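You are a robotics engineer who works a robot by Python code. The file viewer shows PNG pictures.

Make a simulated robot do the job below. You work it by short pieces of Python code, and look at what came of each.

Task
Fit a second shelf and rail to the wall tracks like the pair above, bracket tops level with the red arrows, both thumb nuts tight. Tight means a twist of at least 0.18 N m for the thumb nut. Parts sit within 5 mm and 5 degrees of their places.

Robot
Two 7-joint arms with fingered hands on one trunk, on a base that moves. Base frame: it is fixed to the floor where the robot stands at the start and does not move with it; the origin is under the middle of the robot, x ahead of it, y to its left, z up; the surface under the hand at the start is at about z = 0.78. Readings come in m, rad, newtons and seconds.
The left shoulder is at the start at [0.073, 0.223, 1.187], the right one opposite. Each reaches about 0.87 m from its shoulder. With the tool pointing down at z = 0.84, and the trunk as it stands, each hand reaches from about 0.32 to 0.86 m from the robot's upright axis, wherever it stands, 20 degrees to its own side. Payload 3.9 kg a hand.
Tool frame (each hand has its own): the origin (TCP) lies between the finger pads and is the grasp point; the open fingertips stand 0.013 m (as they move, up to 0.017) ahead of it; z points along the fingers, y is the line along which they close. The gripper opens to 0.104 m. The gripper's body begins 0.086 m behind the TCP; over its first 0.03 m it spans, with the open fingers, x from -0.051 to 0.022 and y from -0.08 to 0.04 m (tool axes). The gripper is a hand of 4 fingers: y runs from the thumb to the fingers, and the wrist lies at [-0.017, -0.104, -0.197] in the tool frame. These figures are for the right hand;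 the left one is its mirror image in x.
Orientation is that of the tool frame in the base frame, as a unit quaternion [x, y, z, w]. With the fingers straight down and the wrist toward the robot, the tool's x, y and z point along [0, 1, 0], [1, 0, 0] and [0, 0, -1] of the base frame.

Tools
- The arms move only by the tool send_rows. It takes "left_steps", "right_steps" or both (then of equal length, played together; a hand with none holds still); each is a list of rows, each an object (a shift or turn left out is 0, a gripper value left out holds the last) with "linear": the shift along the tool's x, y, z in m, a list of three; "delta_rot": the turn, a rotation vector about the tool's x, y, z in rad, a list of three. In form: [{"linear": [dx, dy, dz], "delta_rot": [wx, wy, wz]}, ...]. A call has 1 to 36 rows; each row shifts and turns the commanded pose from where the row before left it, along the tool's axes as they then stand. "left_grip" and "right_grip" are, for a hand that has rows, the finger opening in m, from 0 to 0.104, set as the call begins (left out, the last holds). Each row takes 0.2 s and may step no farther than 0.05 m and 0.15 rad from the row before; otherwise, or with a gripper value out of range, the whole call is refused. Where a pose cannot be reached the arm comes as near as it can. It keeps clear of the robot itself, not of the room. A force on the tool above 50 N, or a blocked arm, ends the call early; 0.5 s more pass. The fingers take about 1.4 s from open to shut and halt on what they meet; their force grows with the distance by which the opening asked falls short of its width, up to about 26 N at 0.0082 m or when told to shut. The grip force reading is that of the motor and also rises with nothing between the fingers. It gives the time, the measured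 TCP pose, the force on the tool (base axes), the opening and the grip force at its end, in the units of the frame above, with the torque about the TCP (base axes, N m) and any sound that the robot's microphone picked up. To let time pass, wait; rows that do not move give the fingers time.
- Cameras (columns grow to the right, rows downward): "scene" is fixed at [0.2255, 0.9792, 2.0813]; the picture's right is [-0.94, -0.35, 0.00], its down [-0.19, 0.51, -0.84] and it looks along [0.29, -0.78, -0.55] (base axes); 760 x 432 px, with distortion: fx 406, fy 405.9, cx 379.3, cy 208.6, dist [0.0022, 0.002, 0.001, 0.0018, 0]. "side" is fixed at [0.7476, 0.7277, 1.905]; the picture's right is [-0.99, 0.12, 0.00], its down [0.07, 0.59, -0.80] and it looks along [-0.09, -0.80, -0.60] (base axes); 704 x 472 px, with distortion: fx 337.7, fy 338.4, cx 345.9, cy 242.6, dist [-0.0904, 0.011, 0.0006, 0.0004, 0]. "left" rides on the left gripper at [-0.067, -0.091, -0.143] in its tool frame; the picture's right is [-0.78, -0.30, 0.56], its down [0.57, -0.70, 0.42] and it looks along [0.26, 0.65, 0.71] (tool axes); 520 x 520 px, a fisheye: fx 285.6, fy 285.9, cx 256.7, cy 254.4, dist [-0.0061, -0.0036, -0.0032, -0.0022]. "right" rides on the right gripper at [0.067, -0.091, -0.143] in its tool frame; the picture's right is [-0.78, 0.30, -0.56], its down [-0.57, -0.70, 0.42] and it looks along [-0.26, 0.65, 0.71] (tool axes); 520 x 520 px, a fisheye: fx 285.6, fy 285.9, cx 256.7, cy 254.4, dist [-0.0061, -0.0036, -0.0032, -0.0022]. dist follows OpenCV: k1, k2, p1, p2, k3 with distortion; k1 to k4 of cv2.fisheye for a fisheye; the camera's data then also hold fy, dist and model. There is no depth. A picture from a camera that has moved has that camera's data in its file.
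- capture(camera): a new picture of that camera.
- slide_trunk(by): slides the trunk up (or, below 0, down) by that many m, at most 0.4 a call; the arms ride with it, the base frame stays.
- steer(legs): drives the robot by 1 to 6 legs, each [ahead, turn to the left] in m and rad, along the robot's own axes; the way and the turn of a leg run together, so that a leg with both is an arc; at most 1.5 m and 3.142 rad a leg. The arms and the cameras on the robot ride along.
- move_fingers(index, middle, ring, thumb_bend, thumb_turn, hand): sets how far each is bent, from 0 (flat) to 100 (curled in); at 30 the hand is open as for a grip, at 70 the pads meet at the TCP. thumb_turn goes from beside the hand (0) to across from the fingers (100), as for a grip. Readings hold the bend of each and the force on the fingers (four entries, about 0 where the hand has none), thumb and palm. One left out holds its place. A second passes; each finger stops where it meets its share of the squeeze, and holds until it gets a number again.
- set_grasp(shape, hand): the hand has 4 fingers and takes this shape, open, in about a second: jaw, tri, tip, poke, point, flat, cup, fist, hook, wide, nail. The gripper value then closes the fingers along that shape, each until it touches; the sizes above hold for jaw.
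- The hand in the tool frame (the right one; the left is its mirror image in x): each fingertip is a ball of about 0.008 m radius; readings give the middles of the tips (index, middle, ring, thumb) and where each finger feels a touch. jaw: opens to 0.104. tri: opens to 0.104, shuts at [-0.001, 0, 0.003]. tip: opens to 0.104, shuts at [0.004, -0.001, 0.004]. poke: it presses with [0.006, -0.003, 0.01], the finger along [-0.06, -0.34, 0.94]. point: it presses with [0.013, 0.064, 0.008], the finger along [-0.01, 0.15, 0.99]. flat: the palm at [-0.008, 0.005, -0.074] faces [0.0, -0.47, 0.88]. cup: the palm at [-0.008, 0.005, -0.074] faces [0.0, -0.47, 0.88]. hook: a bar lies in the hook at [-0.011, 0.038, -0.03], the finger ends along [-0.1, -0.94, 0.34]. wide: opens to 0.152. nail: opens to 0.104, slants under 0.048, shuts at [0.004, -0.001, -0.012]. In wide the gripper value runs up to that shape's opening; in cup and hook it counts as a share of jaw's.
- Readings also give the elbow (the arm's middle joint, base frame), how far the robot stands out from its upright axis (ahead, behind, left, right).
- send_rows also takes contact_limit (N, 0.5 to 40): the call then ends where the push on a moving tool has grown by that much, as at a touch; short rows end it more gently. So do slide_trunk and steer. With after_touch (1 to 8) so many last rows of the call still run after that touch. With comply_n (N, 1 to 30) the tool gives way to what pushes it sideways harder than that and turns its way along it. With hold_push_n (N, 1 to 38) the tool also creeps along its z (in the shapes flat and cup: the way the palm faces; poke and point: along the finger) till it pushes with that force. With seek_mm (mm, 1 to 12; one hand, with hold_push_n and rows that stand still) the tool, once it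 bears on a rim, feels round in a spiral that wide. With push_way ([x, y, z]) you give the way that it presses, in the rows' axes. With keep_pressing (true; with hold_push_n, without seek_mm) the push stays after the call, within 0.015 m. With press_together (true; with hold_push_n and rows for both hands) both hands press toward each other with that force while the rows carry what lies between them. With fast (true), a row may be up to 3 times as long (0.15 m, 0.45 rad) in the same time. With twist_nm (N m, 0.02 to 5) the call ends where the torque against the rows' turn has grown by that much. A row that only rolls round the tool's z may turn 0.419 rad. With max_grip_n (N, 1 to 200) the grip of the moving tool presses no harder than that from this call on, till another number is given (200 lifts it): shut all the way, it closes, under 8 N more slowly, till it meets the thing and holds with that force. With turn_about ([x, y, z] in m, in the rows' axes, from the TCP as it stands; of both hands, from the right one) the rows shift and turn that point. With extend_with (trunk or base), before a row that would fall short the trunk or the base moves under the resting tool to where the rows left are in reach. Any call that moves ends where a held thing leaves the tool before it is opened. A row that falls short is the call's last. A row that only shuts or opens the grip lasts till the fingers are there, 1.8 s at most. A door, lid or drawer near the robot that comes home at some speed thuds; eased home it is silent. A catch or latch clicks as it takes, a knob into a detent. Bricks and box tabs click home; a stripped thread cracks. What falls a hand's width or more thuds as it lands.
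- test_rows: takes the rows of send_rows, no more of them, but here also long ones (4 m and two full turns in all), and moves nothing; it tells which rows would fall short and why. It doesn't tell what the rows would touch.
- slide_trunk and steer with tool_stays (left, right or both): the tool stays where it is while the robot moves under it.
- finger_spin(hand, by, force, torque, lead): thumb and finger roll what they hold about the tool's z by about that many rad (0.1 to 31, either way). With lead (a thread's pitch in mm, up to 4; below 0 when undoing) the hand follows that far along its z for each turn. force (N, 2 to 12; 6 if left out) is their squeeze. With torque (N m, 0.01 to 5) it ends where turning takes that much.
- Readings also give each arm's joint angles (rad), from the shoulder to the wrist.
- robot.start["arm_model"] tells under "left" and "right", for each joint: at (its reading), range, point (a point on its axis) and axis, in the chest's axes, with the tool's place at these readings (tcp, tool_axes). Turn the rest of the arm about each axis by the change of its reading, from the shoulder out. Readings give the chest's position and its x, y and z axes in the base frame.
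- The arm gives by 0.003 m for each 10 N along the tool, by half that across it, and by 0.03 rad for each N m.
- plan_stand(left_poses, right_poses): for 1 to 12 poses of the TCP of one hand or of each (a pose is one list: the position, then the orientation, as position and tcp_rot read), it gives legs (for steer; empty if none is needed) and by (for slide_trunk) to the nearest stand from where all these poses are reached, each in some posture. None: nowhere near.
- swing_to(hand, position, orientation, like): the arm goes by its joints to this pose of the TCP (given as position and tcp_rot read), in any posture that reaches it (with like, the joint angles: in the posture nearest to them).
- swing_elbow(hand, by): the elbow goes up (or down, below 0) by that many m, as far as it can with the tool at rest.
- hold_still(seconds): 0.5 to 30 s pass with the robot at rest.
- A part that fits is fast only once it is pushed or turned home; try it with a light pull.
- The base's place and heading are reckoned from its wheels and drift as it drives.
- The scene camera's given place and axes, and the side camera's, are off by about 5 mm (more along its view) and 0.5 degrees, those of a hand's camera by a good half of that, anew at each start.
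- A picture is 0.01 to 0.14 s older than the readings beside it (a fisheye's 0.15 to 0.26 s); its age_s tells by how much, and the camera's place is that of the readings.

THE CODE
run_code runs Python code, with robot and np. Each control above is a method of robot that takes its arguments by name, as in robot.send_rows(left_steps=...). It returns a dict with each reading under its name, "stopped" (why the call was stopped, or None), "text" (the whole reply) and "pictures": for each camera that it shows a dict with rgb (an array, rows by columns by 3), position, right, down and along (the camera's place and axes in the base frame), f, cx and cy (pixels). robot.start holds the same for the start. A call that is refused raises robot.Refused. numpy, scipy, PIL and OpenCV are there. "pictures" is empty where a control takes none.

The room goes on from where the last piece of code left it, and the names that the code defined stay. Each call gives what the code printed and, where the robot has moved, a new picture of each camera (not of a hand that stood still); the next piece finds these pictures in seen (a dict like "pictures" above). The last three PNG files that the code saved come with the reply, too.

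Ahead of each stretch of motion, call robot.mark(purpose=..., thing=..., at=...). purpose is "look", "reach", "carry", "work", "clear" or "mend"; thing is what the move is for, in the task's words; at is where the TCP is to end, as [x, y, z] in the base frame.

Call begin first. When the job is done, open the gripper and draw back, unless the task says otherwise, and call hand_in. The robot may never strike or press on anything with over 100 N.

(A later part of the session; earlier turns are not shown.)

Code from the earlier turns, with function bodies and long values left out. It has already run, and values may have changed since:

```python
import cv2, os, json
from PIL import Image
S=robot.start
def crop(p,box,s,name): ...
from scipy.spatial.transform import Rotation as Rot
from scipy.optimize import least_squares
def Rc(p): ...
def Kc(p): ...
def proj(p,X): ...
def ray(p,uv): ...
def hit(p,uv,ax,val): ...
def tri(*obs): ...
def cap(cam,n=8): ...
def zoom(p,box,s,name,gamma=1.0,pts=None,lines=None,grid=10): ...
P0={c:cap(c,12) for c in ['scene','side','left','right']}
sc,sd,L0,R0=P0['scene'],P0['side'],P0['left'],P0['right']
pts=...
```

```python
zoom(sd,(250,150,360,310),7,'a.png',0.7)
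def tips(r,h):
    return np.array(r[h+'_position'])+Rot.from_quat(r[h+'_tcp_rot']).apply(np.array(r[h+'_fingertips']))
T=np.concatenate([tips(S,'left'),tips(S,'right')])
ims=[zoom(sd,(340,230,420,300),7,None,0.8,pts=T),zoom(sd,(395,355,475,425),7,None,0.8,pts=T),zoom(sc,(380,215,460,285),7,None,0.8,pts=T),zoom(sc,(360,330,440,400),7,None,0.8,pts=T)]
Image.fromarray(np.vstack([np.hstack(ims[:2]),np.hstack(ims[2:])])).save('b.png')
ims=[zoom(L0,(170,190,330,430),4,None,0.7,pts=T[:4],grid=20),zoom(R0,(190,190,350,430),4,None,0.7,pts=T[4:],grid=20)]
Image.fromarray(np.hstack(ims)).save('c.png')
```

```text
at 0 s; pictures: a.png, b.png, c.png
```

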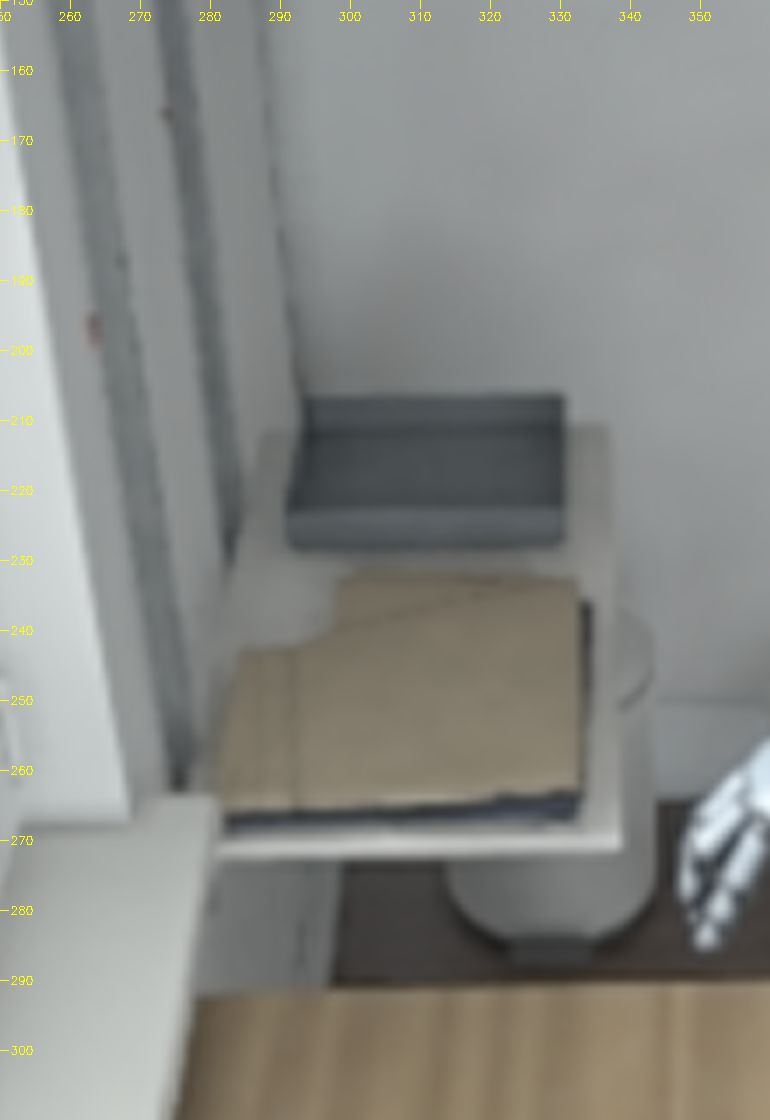

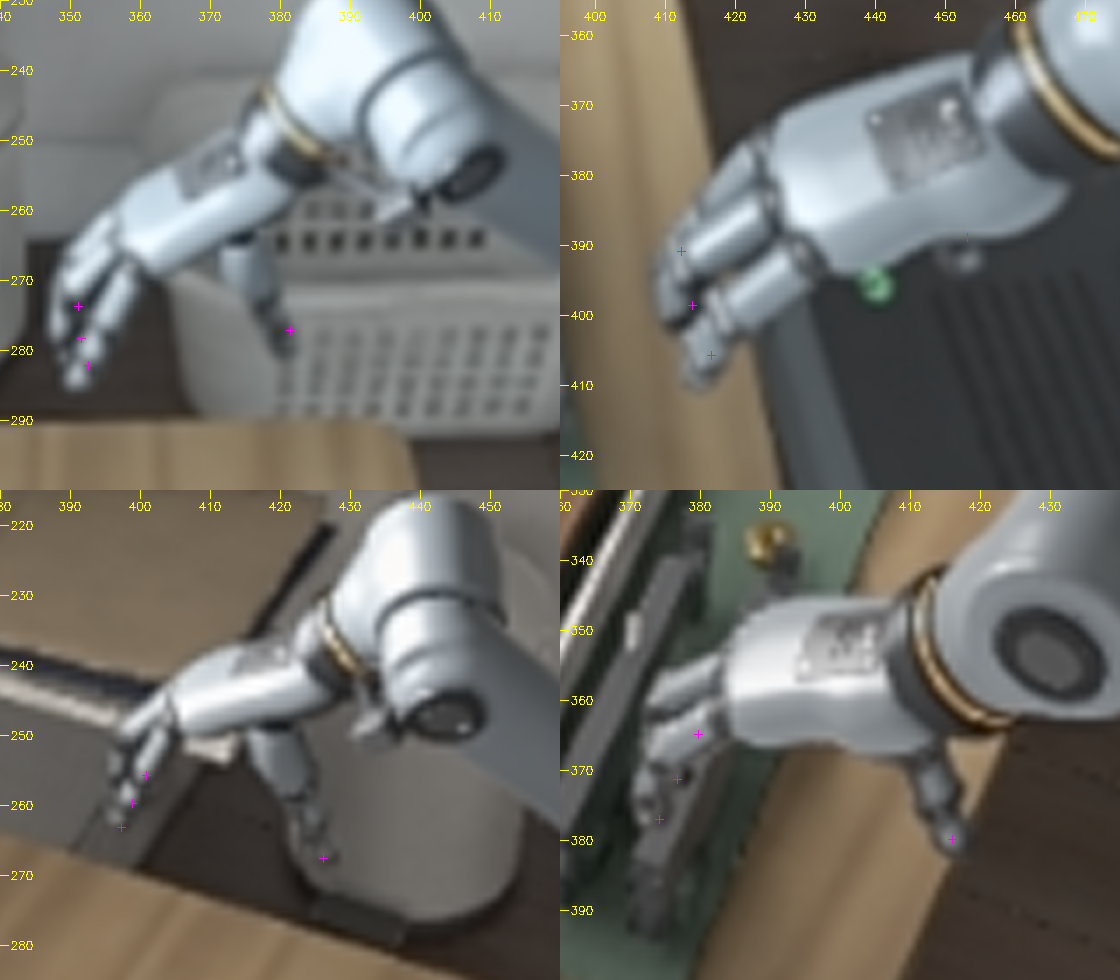

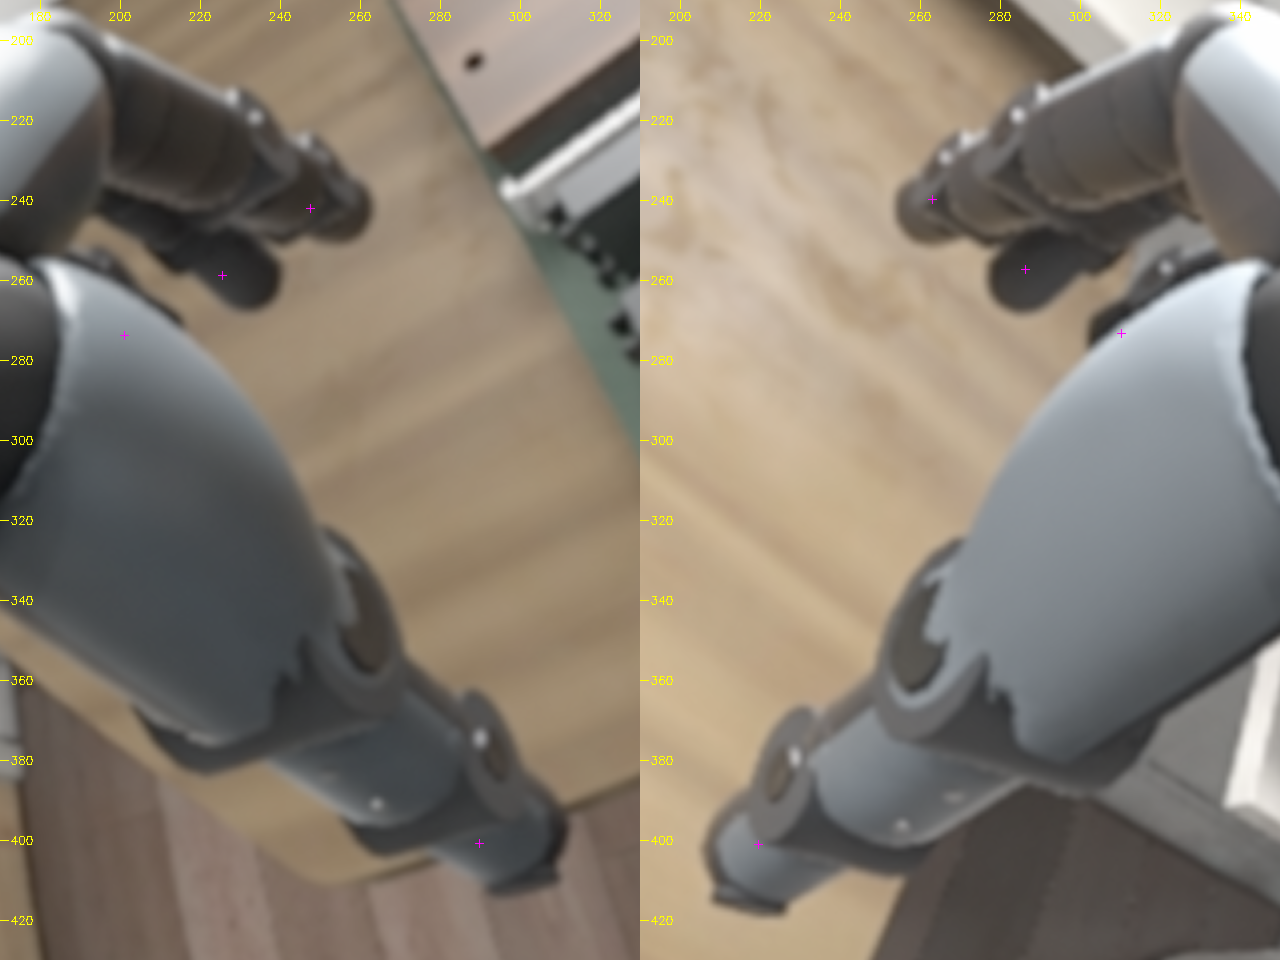

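```python
pts.update({
'trLtop':[(sc,(360,48.2)),(sd,(249,69))],
'trRtop':[(sc,(392.3,35)),(sd,(264,57))],
'unutL':[(sc,(385,82.5)),(sd,(283.3,103))],
'unutR':[(sc,(413.6,65.3)),(sd,(292,85.3))],
'ushFL':[(sc,(393.3,86.7)),(sd,(295,105.5))],
'ushFR':[(sc,(422.3,67.3)),(sd,(301,87.5))],
'ushBL':[(sc,(362,82.7)),(sd,(257,106.7))],
'urailL':[(sc,(399.3,94.7)),(sd,(302.2,112.8))],
'ubrbot':[(sc,(362.3,99.8)),(sd,(259,125.8))],
'arrL':[(sc,(357.6,163.8)),(sd,(263.5,197)),(R0,(510.9,209.5))],
'arrR':[(sc,(386.3,138.8)),(sd,(273.8,166.3))],
'trayFL':[(sc,(429.5,206.5)),(sd,(330.8,222.7))],
'trayFR':[(sc,(440.7,190.5)),(sd,(330.8,206.3))],
'lowFL':[(sc,(413,251)),(sd,(338.7,269))],
})
def adj(p,e):
    q=dict(p); R=Rc(p); q['position']=np.array(p['position'])+R@e[:3]
    R2=R@Rot.from_rotvec(e[3:]).as_matrix(); q['right'],q['down'],q['along']=R2.T; return q
names={id(sc):'scene',id(sd):'side',id(L0):'left',id(R0):'right'}
cams=['scene','side','left','right']
SIG={'scene':[.004,.004,.007,.006,.006,.006],'side':[.004,.004,.007,.006,.006,.006],'left':[.002,.002,.003,.0035,.0035,.0035],'right':[.002,.002,.003,.0035,.0035,.0035]}
keys=list(pts)
X0=np.array([tri(*pts[k])[0] for k in keys])
def res(v):
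    E={c:v[6*i:6*i+6] for i,c in enumerate(cams)}; X=v[24:].reshape(-1,3); r=[]
    A={c:adj(P0[c],E[c]) for c in cams}
    for k,x in zip(keys,X):
        for p,uv in pts[k]: r+=list((proj(A[names[id(p)]],x)[0]-uv)/0.4)
    for c in cams: r+=list(E[c]/SIG[c])
    X=dict(zip(keys,X))
    for a,b in [('trLtop','trRtop'),('unutL','unutR'),('holeL','holeR'),('arrL','arrR'),('matNL','matNR'),('shNL','shFL')]: r.append((X[a][2]-X[b][2])/.001)
    r.append((X['matNL'][2]-.782)/.004)
    return np.array(r)
sol=least_squares(res,np.r_[np.zeros(24),X0.ravel()],loss='soft_l1')
E={c:sol.x[6*i:6*i+6] for i,c in enumerate(cams)}
print(E)
W=dict(zip(keys,sol.x[24:].reshape(-1,3)))
A0={c:adj(P0[c],E[c]) for c in cams}
for k in keys: print(k,W[k],[np.round(proj(A0[names[id(p)]],W[k])[0]-uv,1).tolist() for p,uv in pts[k]])
```

```text
{'scene': array([-0.0003,  0.0005,  0.0019, -0.0029, -0.0002, -0.0029]), 'side': array([ 0.0015,  0.0002,  0.0005,  0.0056,  0.0007, -0.0011]), 'left': array([-0.0009,  0.    , -0.0014, -0.0002, -0.0016, -0.0007]), 'right': array([ 0.0004,  0.0001,  0.0015, -0.0009,  0.0005,  0.0041])}
holeR [ 0.6956 -0.1163  0.8133] [[0.1, 0.1], [0.2, 0.3], [-0.1, -0.1], [0.1, 0.0]]
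holeL [0.6978 0.2243 0.8133] [[0.1, 0.0], [-0.1, 0.3], [0.1, -0.1], [-0.1, -0.1]]
nut1 [ 0.5408 -0.1138  0.7981] [[-0.0, -0.2], [0.1, -0.2], [-0.1, 0.2], [0.0, -0.0]]
nut2 [ 0.5513 -0.0168  0.7984] [[0.2, -0.0], [-0.2, 0.0], [0.0, 0.0], [0.0, -0.1]]
matNL [0.5075 0.2492 0.7805] [[-0.2, -0.0], [-0.2, -0.7], [-0.1, 0.2]]
matNR [ 0.505  -0.1397  0.7806] [[0.2, 0.1], [-0.0, 0.1], [0.0, -0.0]]
studA [0.583  0.11   0.8705] [[-0.0, 0.1], [0.1, 0.1], [0.0, -0.1]]
studB [0.5322 0.1105 0.8711] [[0.1, 0.2], [0.0, -0.1]]
shNR [ 0.6528 -0.1308  0.8113] [[0.3, -0.3], [-0.9, 0.3], [-0.1, -0.1], [-0.1, 0.1]]
shNL [0.6531 0.2404 0.8131] [[-0.3, 0.1], [0.1, -0.3], [-0.0, 0.1]]
shFR [ 0.8005 -0.1318  0.8129] [[0.0, -0.4], [0.0, 0.2], [-0.0, 0.0], [-0.0, 0.0]]
shFL [0.8033 0.2388 0.8131] [[-0.1, 0.1], [0.2, -0.0], [0.1, 0.0]]
trLtop [ 0.9524 -0.7216  1.6972] [[0.1, 0.2], [-0.1, -0.2]]
trRtop [ 0.9234 -1.0636  1.6971] [[-0.0, -0.2], [0.1, 0.1]]
unutL [ 0.8316 -0.7086  1.5658] [[-0.0, 0.2], [-0.0, -0.2]]
unutR [ 0.8018 -1.048   1.5659] [[0.0, -0.3], [0.0, 0.4]]
ushFL [ 0.7847 -0.685   1.5592] [[0.0, 0.1], [-0.0, -0.1]]
ushFR [ 0.7589 -1.059   1.5547] [[0.0, 0.3], [-0.1, -0.2]]
ushBL [ 0.9377 -0.701   1.5569] [[0.0, 0.0], [-0.0, -0.0]]
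urailL [ 0.7577 -0.6886  1.5273] [[-0.0, -0.1], [0.0, 0.1]]
ubrbot [ 0.941  -0.7081  1.4769] [[-0.0, -0.0], [0.0, 0.0]]
arrL [ 0.9617 -0.6786  1.1584] [[-0.2, 0.2], [0.0, -0.1], [0.0, 0.0]]
arrR [ 0.9337 -1.0231  1.1583] [[-0.1, -0.2], [0.1, 0.1]]
trayFL [ 0.6372 -0.9383  0.8242] [[0.0, -0.1], [0.0, 0.1]]
trayFR [ 0.6209 -1.1441  0.8172] [[-0.0, 0.2], [-0.0, -0.2]]
lowFL [ 0.6269 -0.5838  0.7711] [[-0.0, 0.1], [-0.0, -0.2]]
at 0 s; pictures: none, as the robot has not moved
```

```python
sc,sd,L0,R0=A0['scene'],A0['side'],A0['left'],A0['right']
zoom(sc,(380,150,760,432),3,'a.png',0.6,grid=20)
zoom(sd,(300,130,704,472),3,'b.png',0.6,grid=20)
def ortho(p,origin,ex,ey,w,h,res,gamma=0.7):
    # origin = top-left; ex = right; ey = down
    u,v=np.meshgrid(np.arange(int(w/res))*res,np.arange(int(h/res))*res)
    X=np.array(origin)+u.reshape(-1,1)*np.array(ex)+v.reshape(-1,1)*np.array(ey)
    q=proj(p,X).astype(np.float32)
    bad=((X-p['position'])@np.array(p['along']))<(-1 if p['model']=='fisheye' else 0.05); q[bad]=-10
    im=cv2.remap(p.get('rgbf',p['rgb']).astype(np.float32),q[:,0].reshape(u.shape),q[:,1].reshape(u.shape),cv2.INTER_CUBIC)
    return (255*(np.clip(im,0,255)/255)**gamma).astype(np.uint8).copy()
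def top(p,z,x1=1.1,y1=0.7,w=2.5,h=1.9,res=0.004,step=0.1,gamma=0.6):
    im=ortho(p,[x1,y1,z],[0,-1,0],[-1,0,0],w,h,res,gamma)
    for x in np.arange(np.floor(x1/step)*step,x1-h,-step):
        r=int(round((x1-x)/res)); im[r:r+1,::4]=(255,255,0); cv2.putText(im,'%.2f'%x,(0,r),0,.33,(255,255,0))
    for i,y in enumerate(np.arange(np.floor(y1/step)*step,y1-w,-step)):
        c=int(round((y1-y)/res)); im[::4,c:c+1]=(255,255,0)
        if i%2==0: cv2.putText(im,'%.2f'%y,(c-10,10),0,.33,(255,255,0))
    return im
Image.fromarray(np.vstack([np.hstack([top(sc,0),top(sd,0)]),np.hstack([top(R0,0),top(sd,0.78)])])).save('c.png')
```

```text
at 0 s; pictures: a.png, b.png, c.png
```

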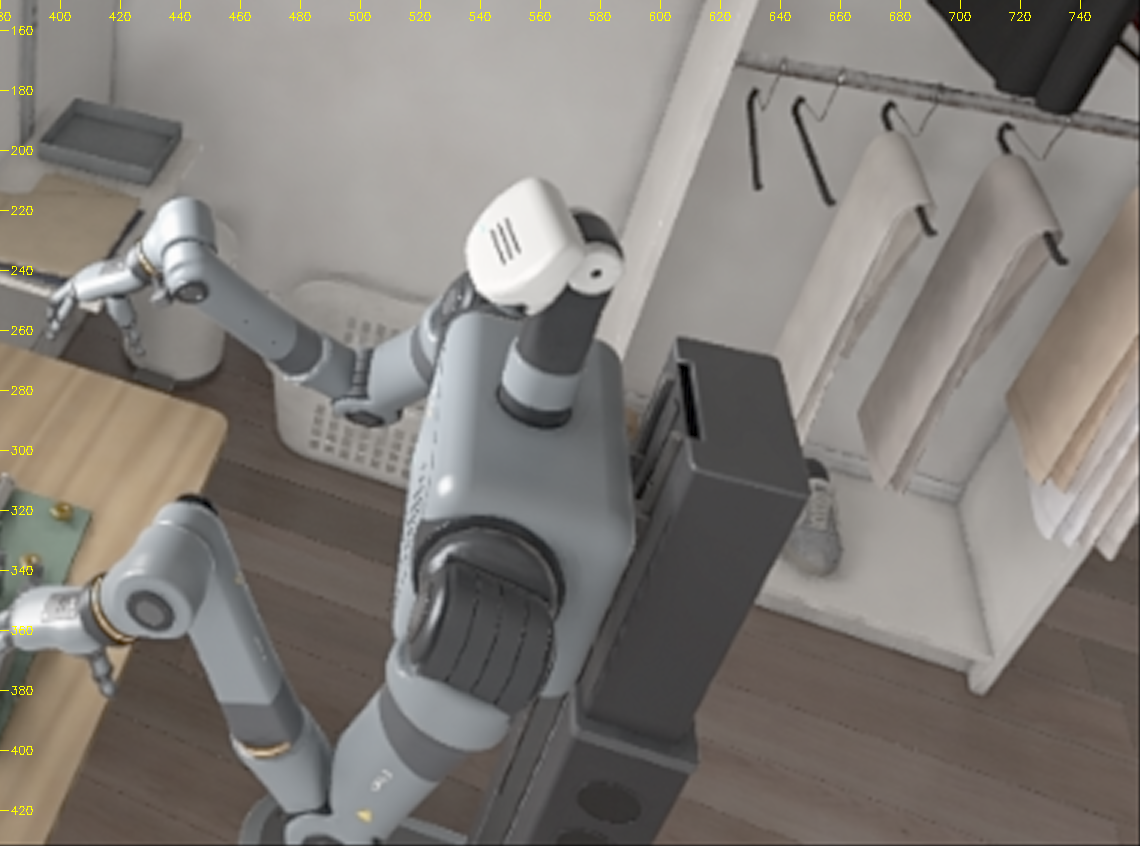

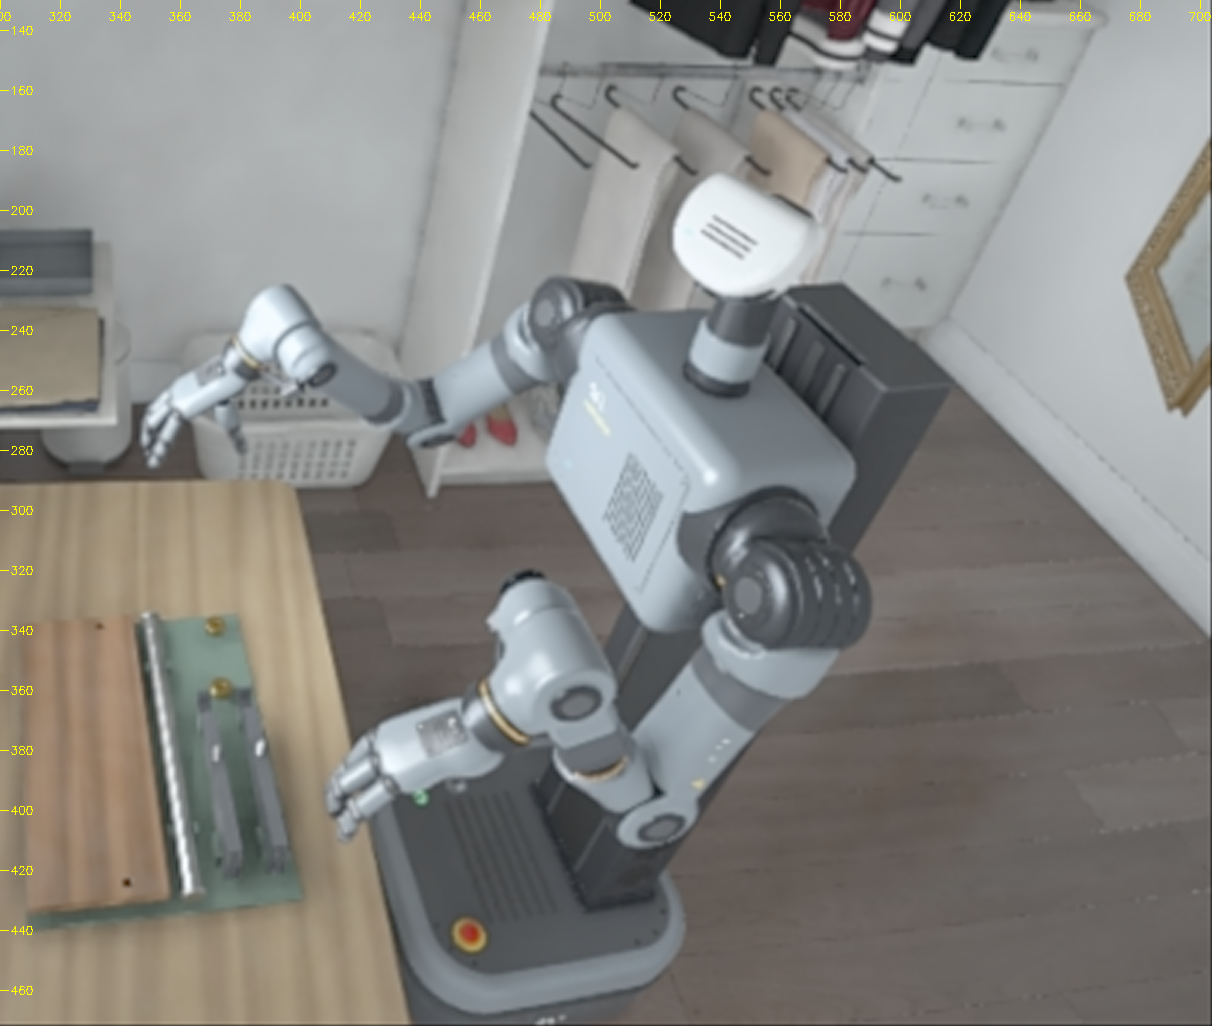

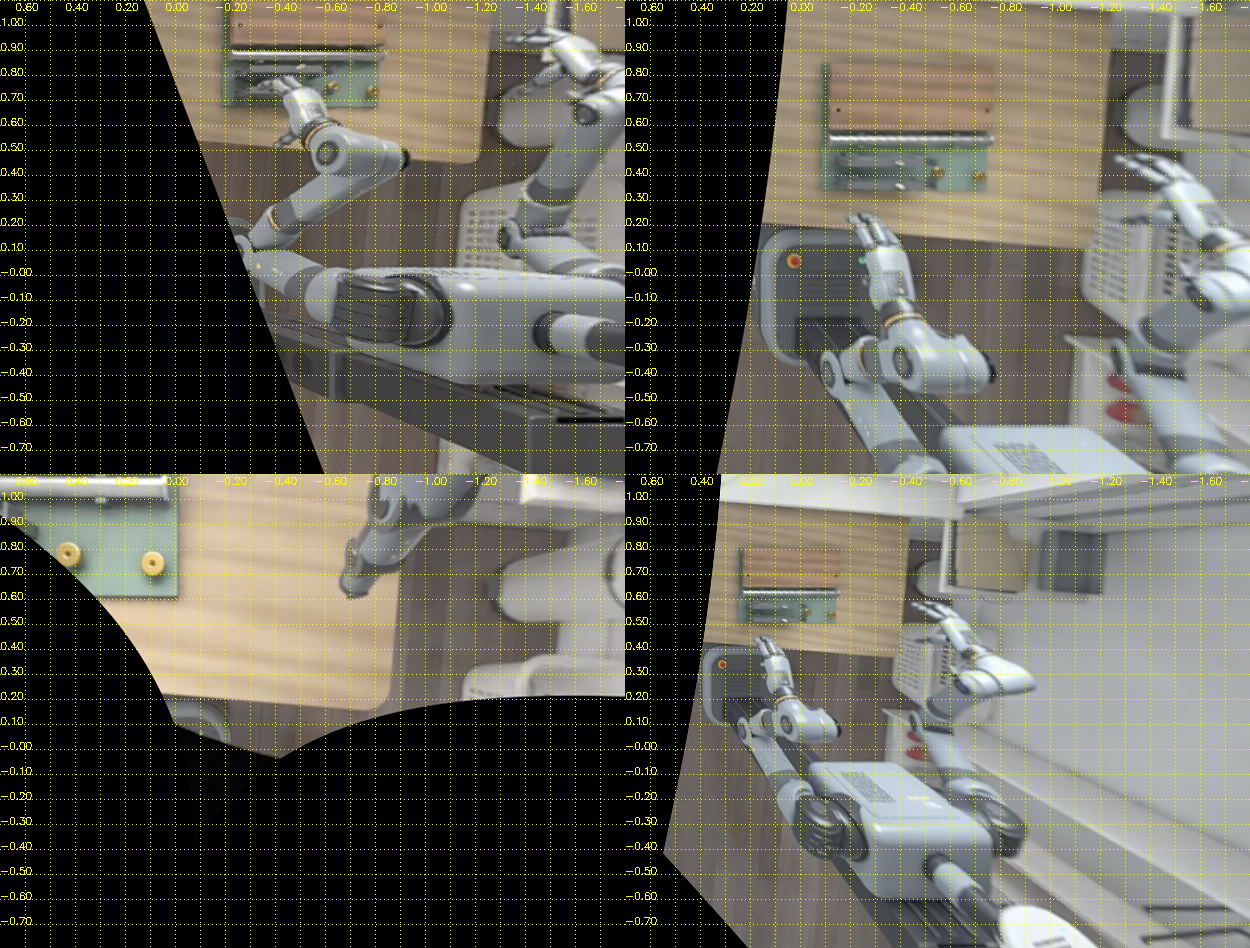

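```python
print('closet', tri((sc,(403.5,98)),(sd,(275,122.5))), tri((sc,(629,131)),(sd,(476,122))))
print('panel foot',hit(sd,(444,295),2,0),'basket',hit(sd,(372,291),2,0),hit(sd,(420,291),2,0),hit(sc,(478,300),2,0))
print('table corner',tri((sc,(455,290)),(sd,(397,291))))
print('rail ends',tri((sc,(344.6,387)),(sd,(364.3,427.3)),(L0,(300.3,241))),tri((R0,(110,237.3)),(L0,(471,117)),(sc,(381.8,310)),(sd,(350,336))))
# bracket corners in the left picture
for n,uv in dict(Btopback_far=(325,263.5),Btopback_near=(331,274.5),Btopfront_far=(431,186.3),Btopfront_near=(440,194.5),Atopback_far=(308,236),Atopback_near=(313.5,246.5),Atopfront_far=(406.5,165.5),Atopfront_near=(414,171.5),studBbase=(400.3,217.5),studAbase=(377.7,192.5)).items():
    print(n,[hit(L0,uv,2,z)[:2] for z in (0.841,0.845)])
def grid_im(im,a0,b0,res,step,fa='%.3f',every=2,sa=1,sb=-1):
    h,w=im.shape[:2]
    for i in range(int(np.floor(min(a0,a0+sa*w*res)/step)),int(np.ceil(max(a0,a0+sa*w*res)/step))+1):
        c=int(round((i*step-a0)/res*sa))
        if 0<=c<w:
            im[::6,c]=(255,255,0)
            if i%every==0: cv2.putText(im,fa%(i*step),(c-16,10),0,.35,(255,255,0))
    for i in range(int(np.floor(min(b0,b0+sb*h*res)/step)),int(np.ceil(max(b0,b0+sb*h*res)/step))+1):
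        r=int(round((i*step-b0)/res*sb))
        if 0<=r<h:
            im[r,::6]=(255,255,0); cv2.putText(im,fa%(i*step),(0,r),0,.35,(255,255,0))
    return im
def sideview(p,x,y0=0.25,z0=0.89,w=0.27,h=0.12,res=0.00022,g=0.55):
    return grid_im(ortho(p,[x,y0,z0],[0,-1,0],[0,0,-1],w,h,res,g),y0,z0,res,0.01,sa=-1)
Image.fromarray(np.vstack([sideview(L0,0.5232),sideview(L0,0.574)])).save('a.png')
def topview(p,z,x0=0.83,y0=0.27,w=0.43,h=0.34,res=0.0004,g=0.6):
    return grid_im(ortho(p,[x0,y0,z],[0,-1,0],[-1,0,0],w,h,res,g),y0,x0,res,0.02,sa=-1)
Image.fromarray(topview(L0,0.843)).save('b.png')
Image.fromarray(topview(R0,0.80)).save('c.png')
```

```text
closet (array([ 0.9247, -1.2944,  1.313 ]), [[-0.1, -0.7], [0.2, 0.7]]) (array([-0.2456, -1.1462,  1.3304]), [[0.0, -0.2], [0.0, 0.1]])
panel foot [-0.2514 -1.0618  0.    ] basket [ 0.3089 -1.1761  0.    ] [-0.0738 -1.1294  0.    ] [ 0.288  -1.1514  0.    ]
table corner (array([ 0.3707, -0.381 ,  0.7789]), [[0.1, -0.3], [0.0, 0.4]])
rail ends (array([0.6277, 0.2396, 0.8034]), [[0.1, -0.5], [0.0, 0.6], [0.2, 0.2]]) (array([ 0.6259, -0.131 ,  0.8023]), [[1.2, 0.3], [-1.5, -0.5], [0.5, 0.2], [0.2, 0.0]])
Btopback_far [array([0.5443, 0.2209]), array([0.5417, 0.2205])]
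Btopback_near [array([0.526 , 0.2215]), array([0.5237, 0.221 ])]
Btopfront_far [array([0.5426, 0.049 ]), array([0.5401, 0.0508])]
Btopfront_near [array([0.525 , 0.0489]), array([0.5227, 0.0507])]
Atopback_far [array([0.5967, 0.2211]), array([0.5934, 0.2207])]
Atopback_near [array([0.5766, 0.2222]), array([0.5736, 0.2218])]
Atopfront_far [array([0.5935, 0.0495]), array([0.5902, 0.0514])]
Atopfront_near [array([0.5776, 0.0491]), array([0.5746, 0.051 ])]
studBbase [array([0.5339, 0.1096]), array([0.5315, 0.1106])]
studAbase [array([0.586 , 0.1086]), array([0.5829, 0.1097])]
at 0 s; pictures: a.png, b.png, c.png
```

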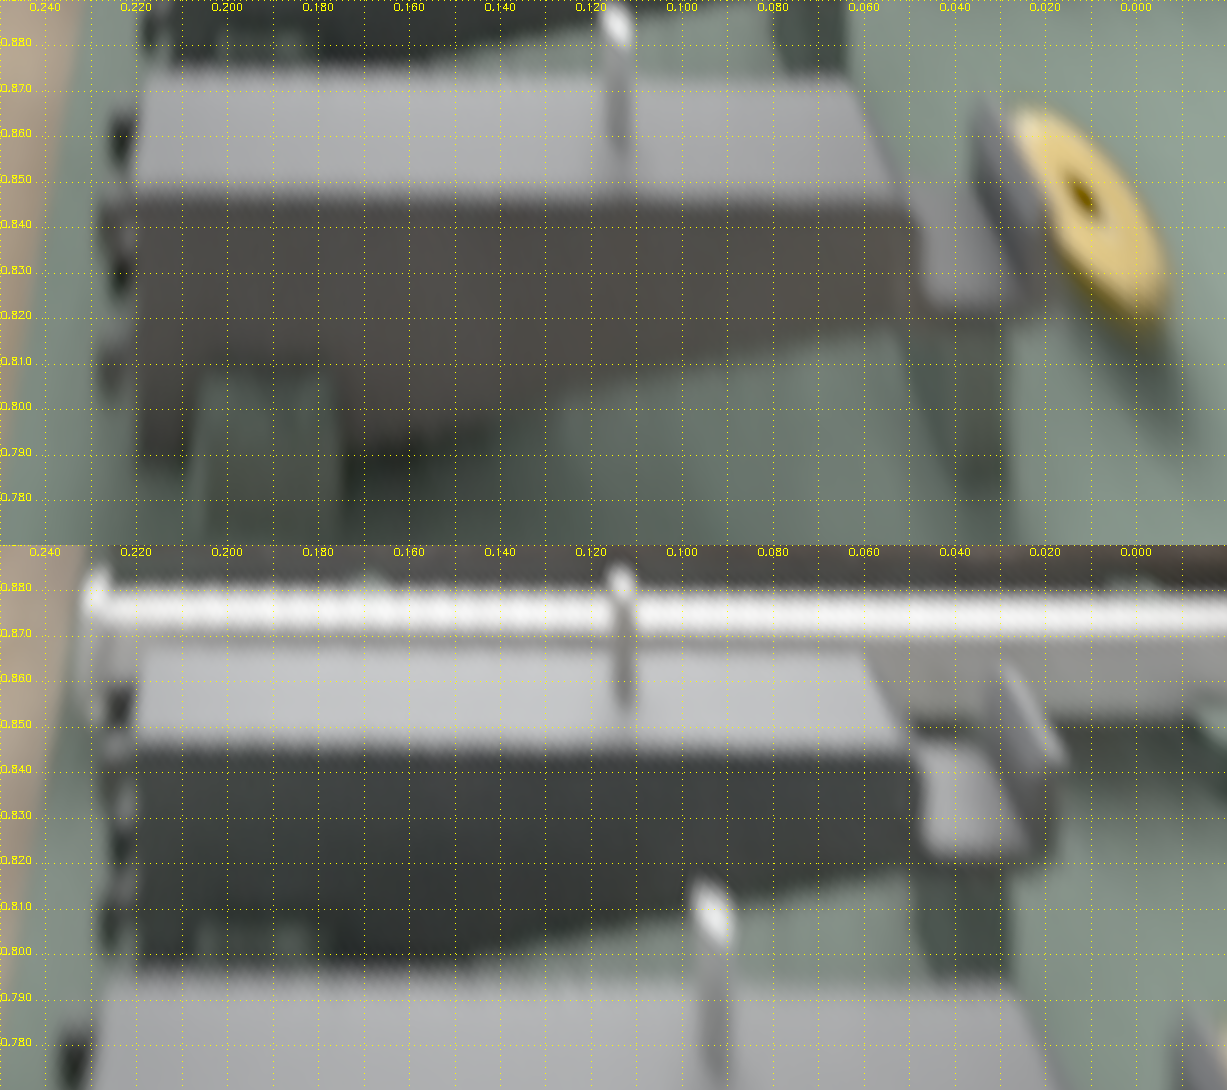

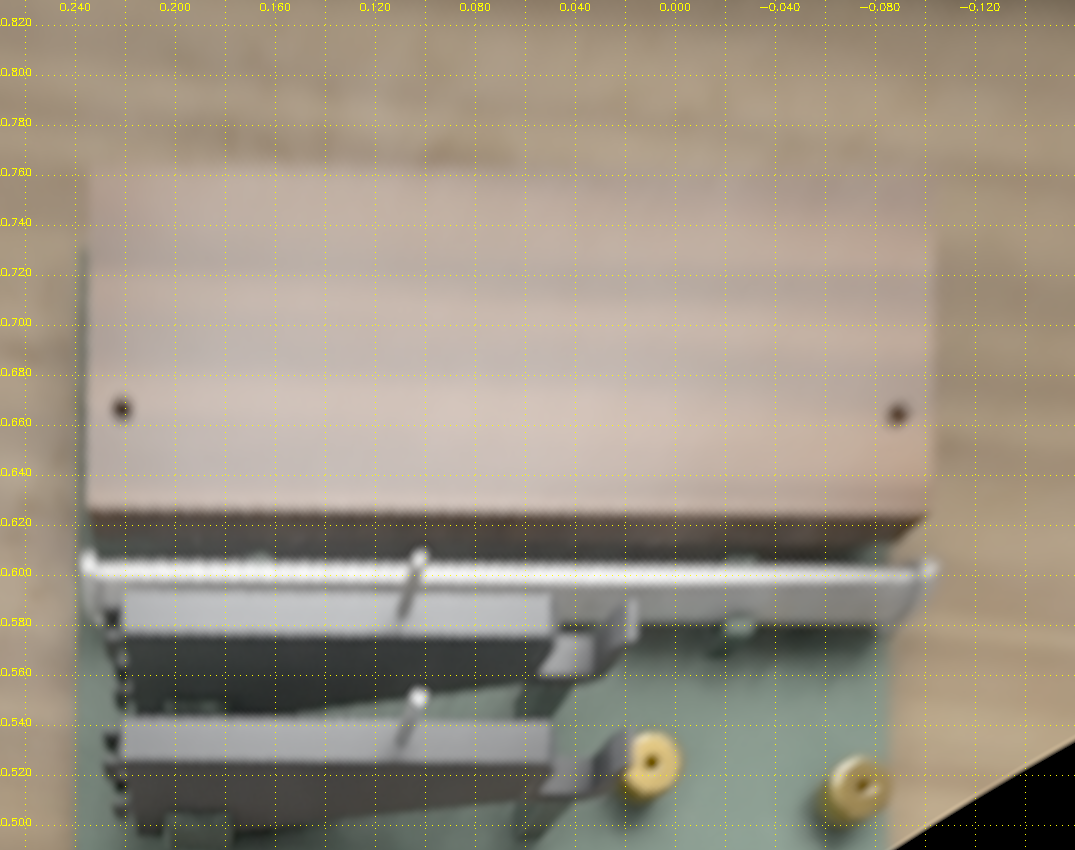

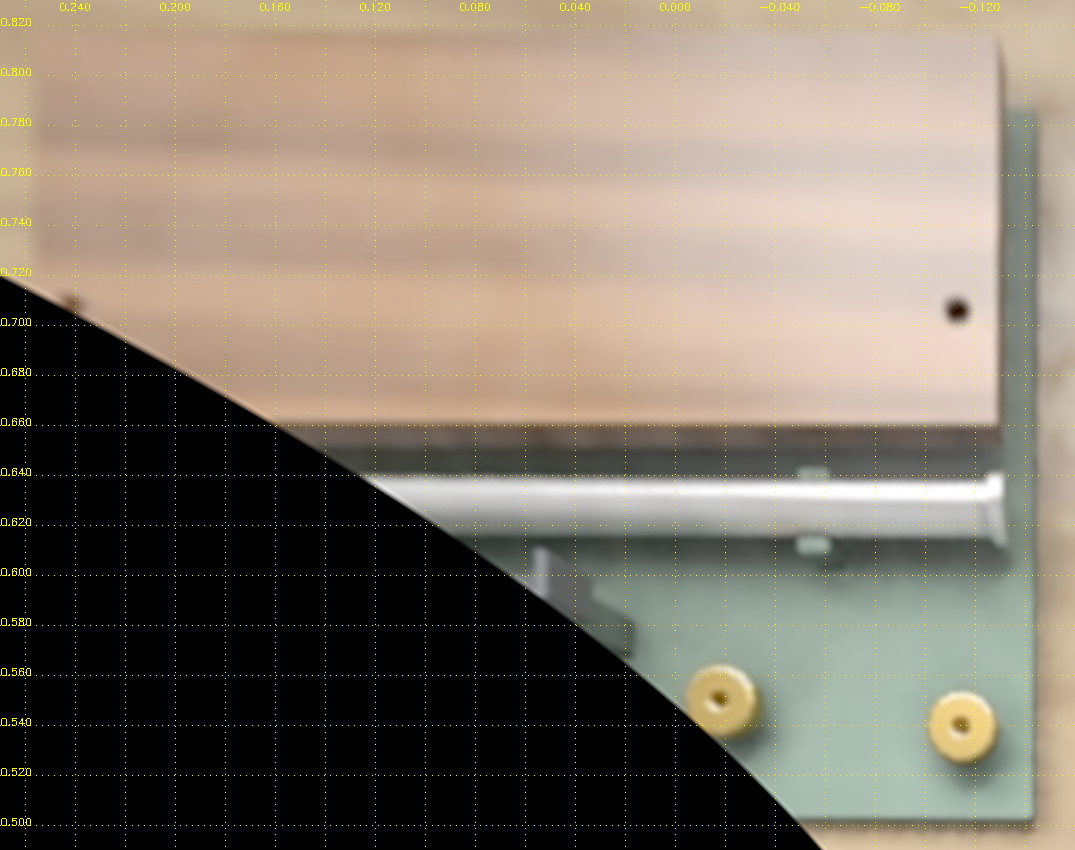

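```python
AM=S['arm_model']
def rv(a): return Rot.from_rotvec(a).as_matrix()
def T_(p,R): T=np.eye(4); T[:3,:3]=R; T[:3,3]=p; return T
def inv(T): return np.linalg.inv(T)
def Rz(a): return rv([0,0,a])
_ax={h:np.array(AM[h]['axis'])/np.linalg.norm(AM[h]['axis'],axis=1)[:,None] for h in AM}
_pt={h:np.array(AM[h]['point']) for h in AM}
def _rod(a,t):
    K=np.array([[0,-a[2],a[1]],[a[2],0,-a[0]],[-a[1],a[0],0]]); return np.eye(3)+np.sin(t)*K+(1-np.cos(t))*K@K
def fk(h,q,full=False):
    R=np.eye(3); p=np.zeros(3); P=[]; A=[]
    for i in range(7):
        a=_ax[h][i]; c=_pt[h][i]; P.append(R@c+p); A.append(R@a)
        Ri=_rod(a,q[i]-AM[h]['at'][i]); p=p+R@(c-Ri@c); R=R@Ri
    T=T_(R@np.array(AM[h]['tcp'])+p,R@np.array(AM[h]['tool_axes']).T)
    return (T,np.array(P),np.array(A)) if full else T
def chest(x,y,hd,z=1.186): return T_([x,y,z],Rz(hd))
def ik(h,Tw,C,q0=None,iters=80):
    Tt=inv(C)@Tw; rg=np.array(AM[h]['range']); q=np.array(AM['right']['at'] if q0 is None else q0,float)
    if q0 is None and h=='left': q=np.array([0.29,0.44,-0.08,2.17,0.34,-1.74,0.38])
    mid=rg.mean(1); half=(rg[:,1]-rg[:,0])/2
    for it in range(iters):
        T,P,A=fk(h,q,True); e=np.r_[Tt[:3,3]-T[:3,3],0.3*Rot.from_matrix(Tt[:3,:3]@T[:3,:3].T).as_rotvec()]
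        J=np.vstack([np.cross(A,T[:3,3]-P).T,0.3*A.T]); Jp=J.T@np.linalg.inv(J@J.T+1e-4*np.eye(6))
        g=-((q-mid)/half)**5*0.2 if it<iters-15 else np.zeros(7)
        dq=Jp@e+(np.eye(7)-Jp@J)@g; dq*=min(1,0.3/max(1e-9,np.abs(dq).max())); q=np.clip(q+dq,rg[:,0],rg[:,1])
    T,P,A=fk(h,q,True)
    return dict(q=q,err=round(float(np.linalg.norm(e)),4),margin=round(float(np.min(half-np.abs(q-mid))),2),elbow=(C@np.r_[P[3],1])[:3],wrist=(C@np.r_[P[5],1])[:3])
def show(n,s): print(n,'err',s['err'],'m',s['margin'],'q',np.round(s['q'],2),'el',np.round(s['elbow'],2),'wr',np.round(s['wrist'],2))
Rdown=np.array([[0,1,0],[1,0,0],[0,0,-1.]]).T
def grip_R(yaw,phi):  # yaw: turn about z from the standard; phi: fingers tilted toward tool +x
    return Rz(yaw)@Rdown@rv([0,phi,0])
d=np.radians
wy=d(-4.85)
C0=chest(0,0,0)
for h,x in (('left',0.532),('right',0.583)):
    for phi in (0,15,30,45): show(f'{h} pick {phi}',ik(h,T_([x,0.15,0.83],grip_R(0,d(phi))),C0))
for st in [(0.22,-0.75,d(-25),1.186),(0.22,-0.75,d(-25),1.35),(0.2,-0.68,d(-45),1.3),(0.25,-0.68,d(-60),1.25),(0.25,-0.68,d(-60),1.186)]:
    print(st)
    for h,p in (('left',[0.87,-0.715,1.15]),('right',[0.841,-1.057,1.15])):
        for phi in (15,35): show(f'  {h} wall {phi}',ik(h,T_(p,grip_R(wy-np.pi/2,d(phi))),chest(*st)))
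```

```text
left pick 0 err 0.0 m 0.48 q [ 0.15  0.47 -0.55  2.03  0.07 -1.38  0.72] el [0.14 0.34 0.93] wr [0.43 0.17 1.03]
left pick 15 err 0.0 m 0.48 q [ 0.19  0.31 -0.61  1.93 -0.22 -1.52  0.59] el [0.15 0.29 0.92] wr [0.43 0.12 1.02]
left pick 30 err 0.0 m 0.44 q [ 0.18  0.13 -0.62  1.78 -0.56 -1.56  0.43] el [0.15 0.24 0.91] wr [0.43 0.07 1.01]
left pick 45 err 0.0 m 0.42 q [ 0.19  0.02 -0.64  1.6  -0.83 -1.57  0.34] el [0.15 0.21 0.91] wr [0.43 0.02 0.98]
right pick 0 err 0.0 m 0.49 q [ 0.98  0.09 -1.23  1.29  0.31 -1.37  1.41] el [ 0.32 -0.18  1.03] wr [0.48 0.13 1.03]
right pick 15 err 0.0 m 0.56 q [ 0.8   0.16 -1.09  1.42  0.21 -1.19  1.42] el [ 0.3  -0.21  0.99] wr [0.48 0.08 1.02]
right pick 30 err 0.0 m 0.6 q [ 0.63  0.2  -0.98  1.5   0.17 -0.96  1.42] el [ 0.26 -0.23  0.96] wr [0.48 0.04 0.99]
right pick 45 err 0.0 m 0.6 q [ 0.48  0.19 -0.88  1.51  0.2  -0.71  1.38] el [ 0.23 -0.24  0.94] wr [ 0.48 -0.    0.96]
(0.22, -0.75, np.float64(-0.4363323129985824), 1.186)
  left wall 15 err 0.0 m 0.63 q [ 0.79  1.41 -0.26  1.82  1.86 -1.38 -0.69] el [ 0.61 -0.39  1.2 ] wr [ 0.84 -0.61  1.34]
  left wall 35 err 0.0 m 0.41 q [ 0.42  1.39  0.05  2.11  1.56 -1.18 -0.71] el [ 0.58 -0.36  1.16] wr [ 0.78 -0.6   1.32]
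  right wall 15 err 0.0 m 0.02 q [ 1.4  -0.22 -0.06  0.86 -0.49 -1.99  1.63] el [ 0.49 -0.97  1.15] wr [ 0.78 -0.95  1.34]
  right wall 35 err 0.0 m 0.12 q [ 1.11 -0.16 -0.29  1.28 -0.48 -1.88  1.81] el [ 0.47 -0.99  1.07] wr [ 0.72 -0.94  1.3 ]
(0.22, -0.75, np.float64(-0.4363323129985824), 1.35)
  left wall 15 err 0.0 m 0.59 q [ 0.39  1.2  -0.18  1.92  1.57 -1.22 -0.79] el [ 0.58 -0.39  1.27] wr [ 0.84 -0.61  1.34]
  left wall 35 err 0.0 m 0.36 q [ 0.12  1.05 -0.02  2.15  1.17 -1.07 -0.85] el [ 0.53 -0.37  1.21] wr [ 0.78 -0.6   1.32]
  right wall 15 err 0.0 m 0.14 q [ 1.05 -0.13 -0.45  1.   -0.26 -1.87  1.87] el [ 0.46 -1.    1.22] wr [ 0.78 -0.95  1.34]
  right wall 35 err 0.0 m 0.31 q [ 0.78 -0.09 -0.52  1.31 -0.46 -1.68  2.03] el [ 0.42 -1.01  1.16] wr [ 0.72 -0.94  1.3 ]
(0.2, -0.68, np.float64(-0.7853981633974483), 1.3)
  left wall 15 err 0.0 m 0.52 q [-0.17  1.31  0.46  1.99  1.63 -1.27 -0.68] el [ 0.61 -0.37  1.24] wr [ 0.84 -0.61  1.34]
  left wall 35 err 0.0 m 0.27 q [-0.27  1.05  0.51  2.25  1.2  -1.18 -0.75] el [ 0.57 -0.37  1.17] wr [ 0.78 -0.6   1.32]
  right wall 15 err 0.0273 m 0.0 q [ 1.82 -0.4  -1.86  0.09  1.55 -1.35  1.88] el [ 0.4  -0.89  1.3 ] wr [ 0.75 -0.95  1.34]
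  right wall 35 err 0.0 m 0.28 q [ 1.43 -0.12 -1.04  0.78  0.35 -1.41  2.25] el [ 0.38 -0.99  1.26] wr [ 0.72 -0.94  1.3 ]
(0.25, -0.68, np.float64(-1.0471975511965976), 1.25)
  left wall 15 err 0.0 m 0.27 q [-0.59  0.99  1.14  2.24  1.65 -1.56 -0.61] el [ 0.64 -0.41  1.14] wr [ 0.84 -0.61  1.34]
  left wall 35 err 0.0 m 0.02 q [-0.56  0.76  1.1   2.49  1.33 -1.45 -0.76] el [ 0.59 -0.41  1.09] wr [ 0.78 -0.6   1.32]
  right wall 15 err 0.093 m 0.13 q [ 2.07 -0.27 -1.69  0.5   1.56 -1.38  1.99] el [ 0.39 -0.93  1.33] wr [ 0.73 -0.99  1.36]
  right wall 35 err 0.0 m 0.19 q [ 1.76 -0.21 -1.31  0.82  0.79 -1.34  2.31] el [ 0.38 -0.98  1.27] wr [ 0.72 -0.94  1.3 ]
(0.25, -0.68, np.float64(-1.0471975511965976), 1.186)
  left wall 15 err 0.0 m 0.36 q [-0.57  1.14  1.27  2.16  1.77 -1.63 -0.54] el [ 0.66 -0.41  1.12] wr [ 0.84 -0.61  1.34]
  left wall 35 err 0.0 m 0.09 q [-0.55  0.94  1.26  2.42  1.49 -1.52 -0.66] el [ 0.63 -0.41  1.07] wr [ 0.78 -0.6   1.32]
  right wall 15 err 0.0664 m 0.15 q [ 2.16 -0.25 -1.61  0.49  1.56 -1.45  1.92] el [ 0.38 -0.93  1.29] wr [ 0.73 -0.97  1.34]
  right wall 35 err 0.0 m 0.21 q [ 1.91 -0.19 -1.3   0.77  0.94 -1.36  2.24] el [ 0.38 -0.97  1.25] wr [ 0.72 -0.94  1.3 ]
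at 0 s; pictures: none, as the robot has not moved
```

```python
nW=np.array([np.cos(wy),np.sin(wy),0]); tW=np.array([-np.sin(wy),np.cos(wy),0]); ez=np.array([0,0,1.])
trL=np.array([0.940,-0.7206,1.158]); trR=trL-0.341*tW
out=[]
for x in (0.18,0.25,0.32):
  for y in (-0.72,-0.78,-0.83):
    for hd in (-10,-25,-40):
      for z in (1.25,1.38):
        C=chest(x,y,d(hd),z); m=[]
        for back in (0.07,0.14):
            a=ik('left',T_(trL-back*nW-0.005*ez,grip_R(wy-np.pi/2,d(15))),C,iters=45); b=ik('right',T_(trR-back*nW-0.005*ez,grip_R(wy-np.pi/2,d(35))),C,iters=45)
            m+=[a['margin']-20*a['err'],b['margin']-20*b['err']]
        out.append((round(min(m),2),x,y,hd,z,np.round(m,2)))
for o in sorted(out,key=lambda o:-o[0])[:16]: print(o)
r=robot.plan_stand(left_poses=[list(trL-0.07*nW)+list(Rot.from_matrix(grip_R(wy-np.pi/2,d(15))).as_quat())],right_poses=[list(trR-0.07*nW)+list(Rot.from_matrix(grip_R(wy-np.pi/2,d(35))).as_quat())])
print(r)
```

```text
(0.35, 0.18, -0.72, -10, 1.38, array([0.68, 0.39, 0.69, 0.35]))
(0.32, 0.18, -0.72, -25, 1.38, array([0.67, 0.33, 0.49, 0.32]))
(0.32, 0.25, -0.72, -10, 1.38, array([0.7 , 0.36, 0.42, 0.32]))
(0.29, 0.18, -0.78, -10, 1.38, array([0.65, 0.33, 0.67, 0.29]))
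(0.26, 0.18, -0.78, -25, 1.38, array([0.65, 0.27, 0.49, 0.26]))
(0.26, 0.25, -0.78, -10, 1.38, array([0.67, 0.29, 0.39, 0.26]))
(0.23, 0.18, -0.83, -10, 1.38, array([0.62, 0.28, 0.65, 0.23]))
(0.23, 0.25, -0.72, -25, 1.38, array([0.49, 0.33, 0.23, 0.31]))
(0.22, 0.25, -0.78, -25, 1.38, array([0.48, 0.26, 0.22, 0.23]))
(0.21, 0.18, -0.72, -40, 1.25, array([0.58, 0.21, 0.39, 0.23]))
(0.2, 0.18, -0.83, -25, 1.38, array([0.63, 0.21, 0.51, 0.2 ]))
(0.2, 0.25, -0.83, -10, 1.38, array([0.65, 0.24, 0.39, 0.2 ]))
(0.19, 0.18, -0.72, -10, 1.25, array([0.56, 0.27, 0.59, 0.19]))
(0.17, 0.18, -0.72, -25, 1.25, array([0.57, 0.29, 0.51, 0.17]))
(0.17, 0.25, -0.83, -25, 1.38, array([0.5 , 0.21, 0.25, 0.17]))
(0.16, 0.32, -0.72, -10, 1.38, array([0.42, 0.33, 0.16, 0.31]))
{'stopped': None, 'text': 'legs: [[0.0, -1.063], [0.7722, 0.0], [0.0, 1.063]]\nby: 0.0', 'legs': [[0.0, -1.063], [0.7722, 0.0], [0.0, 1.063]], 'by': 0.0, 'pictures': {}}
at 0 s; pictures: scene, side
```

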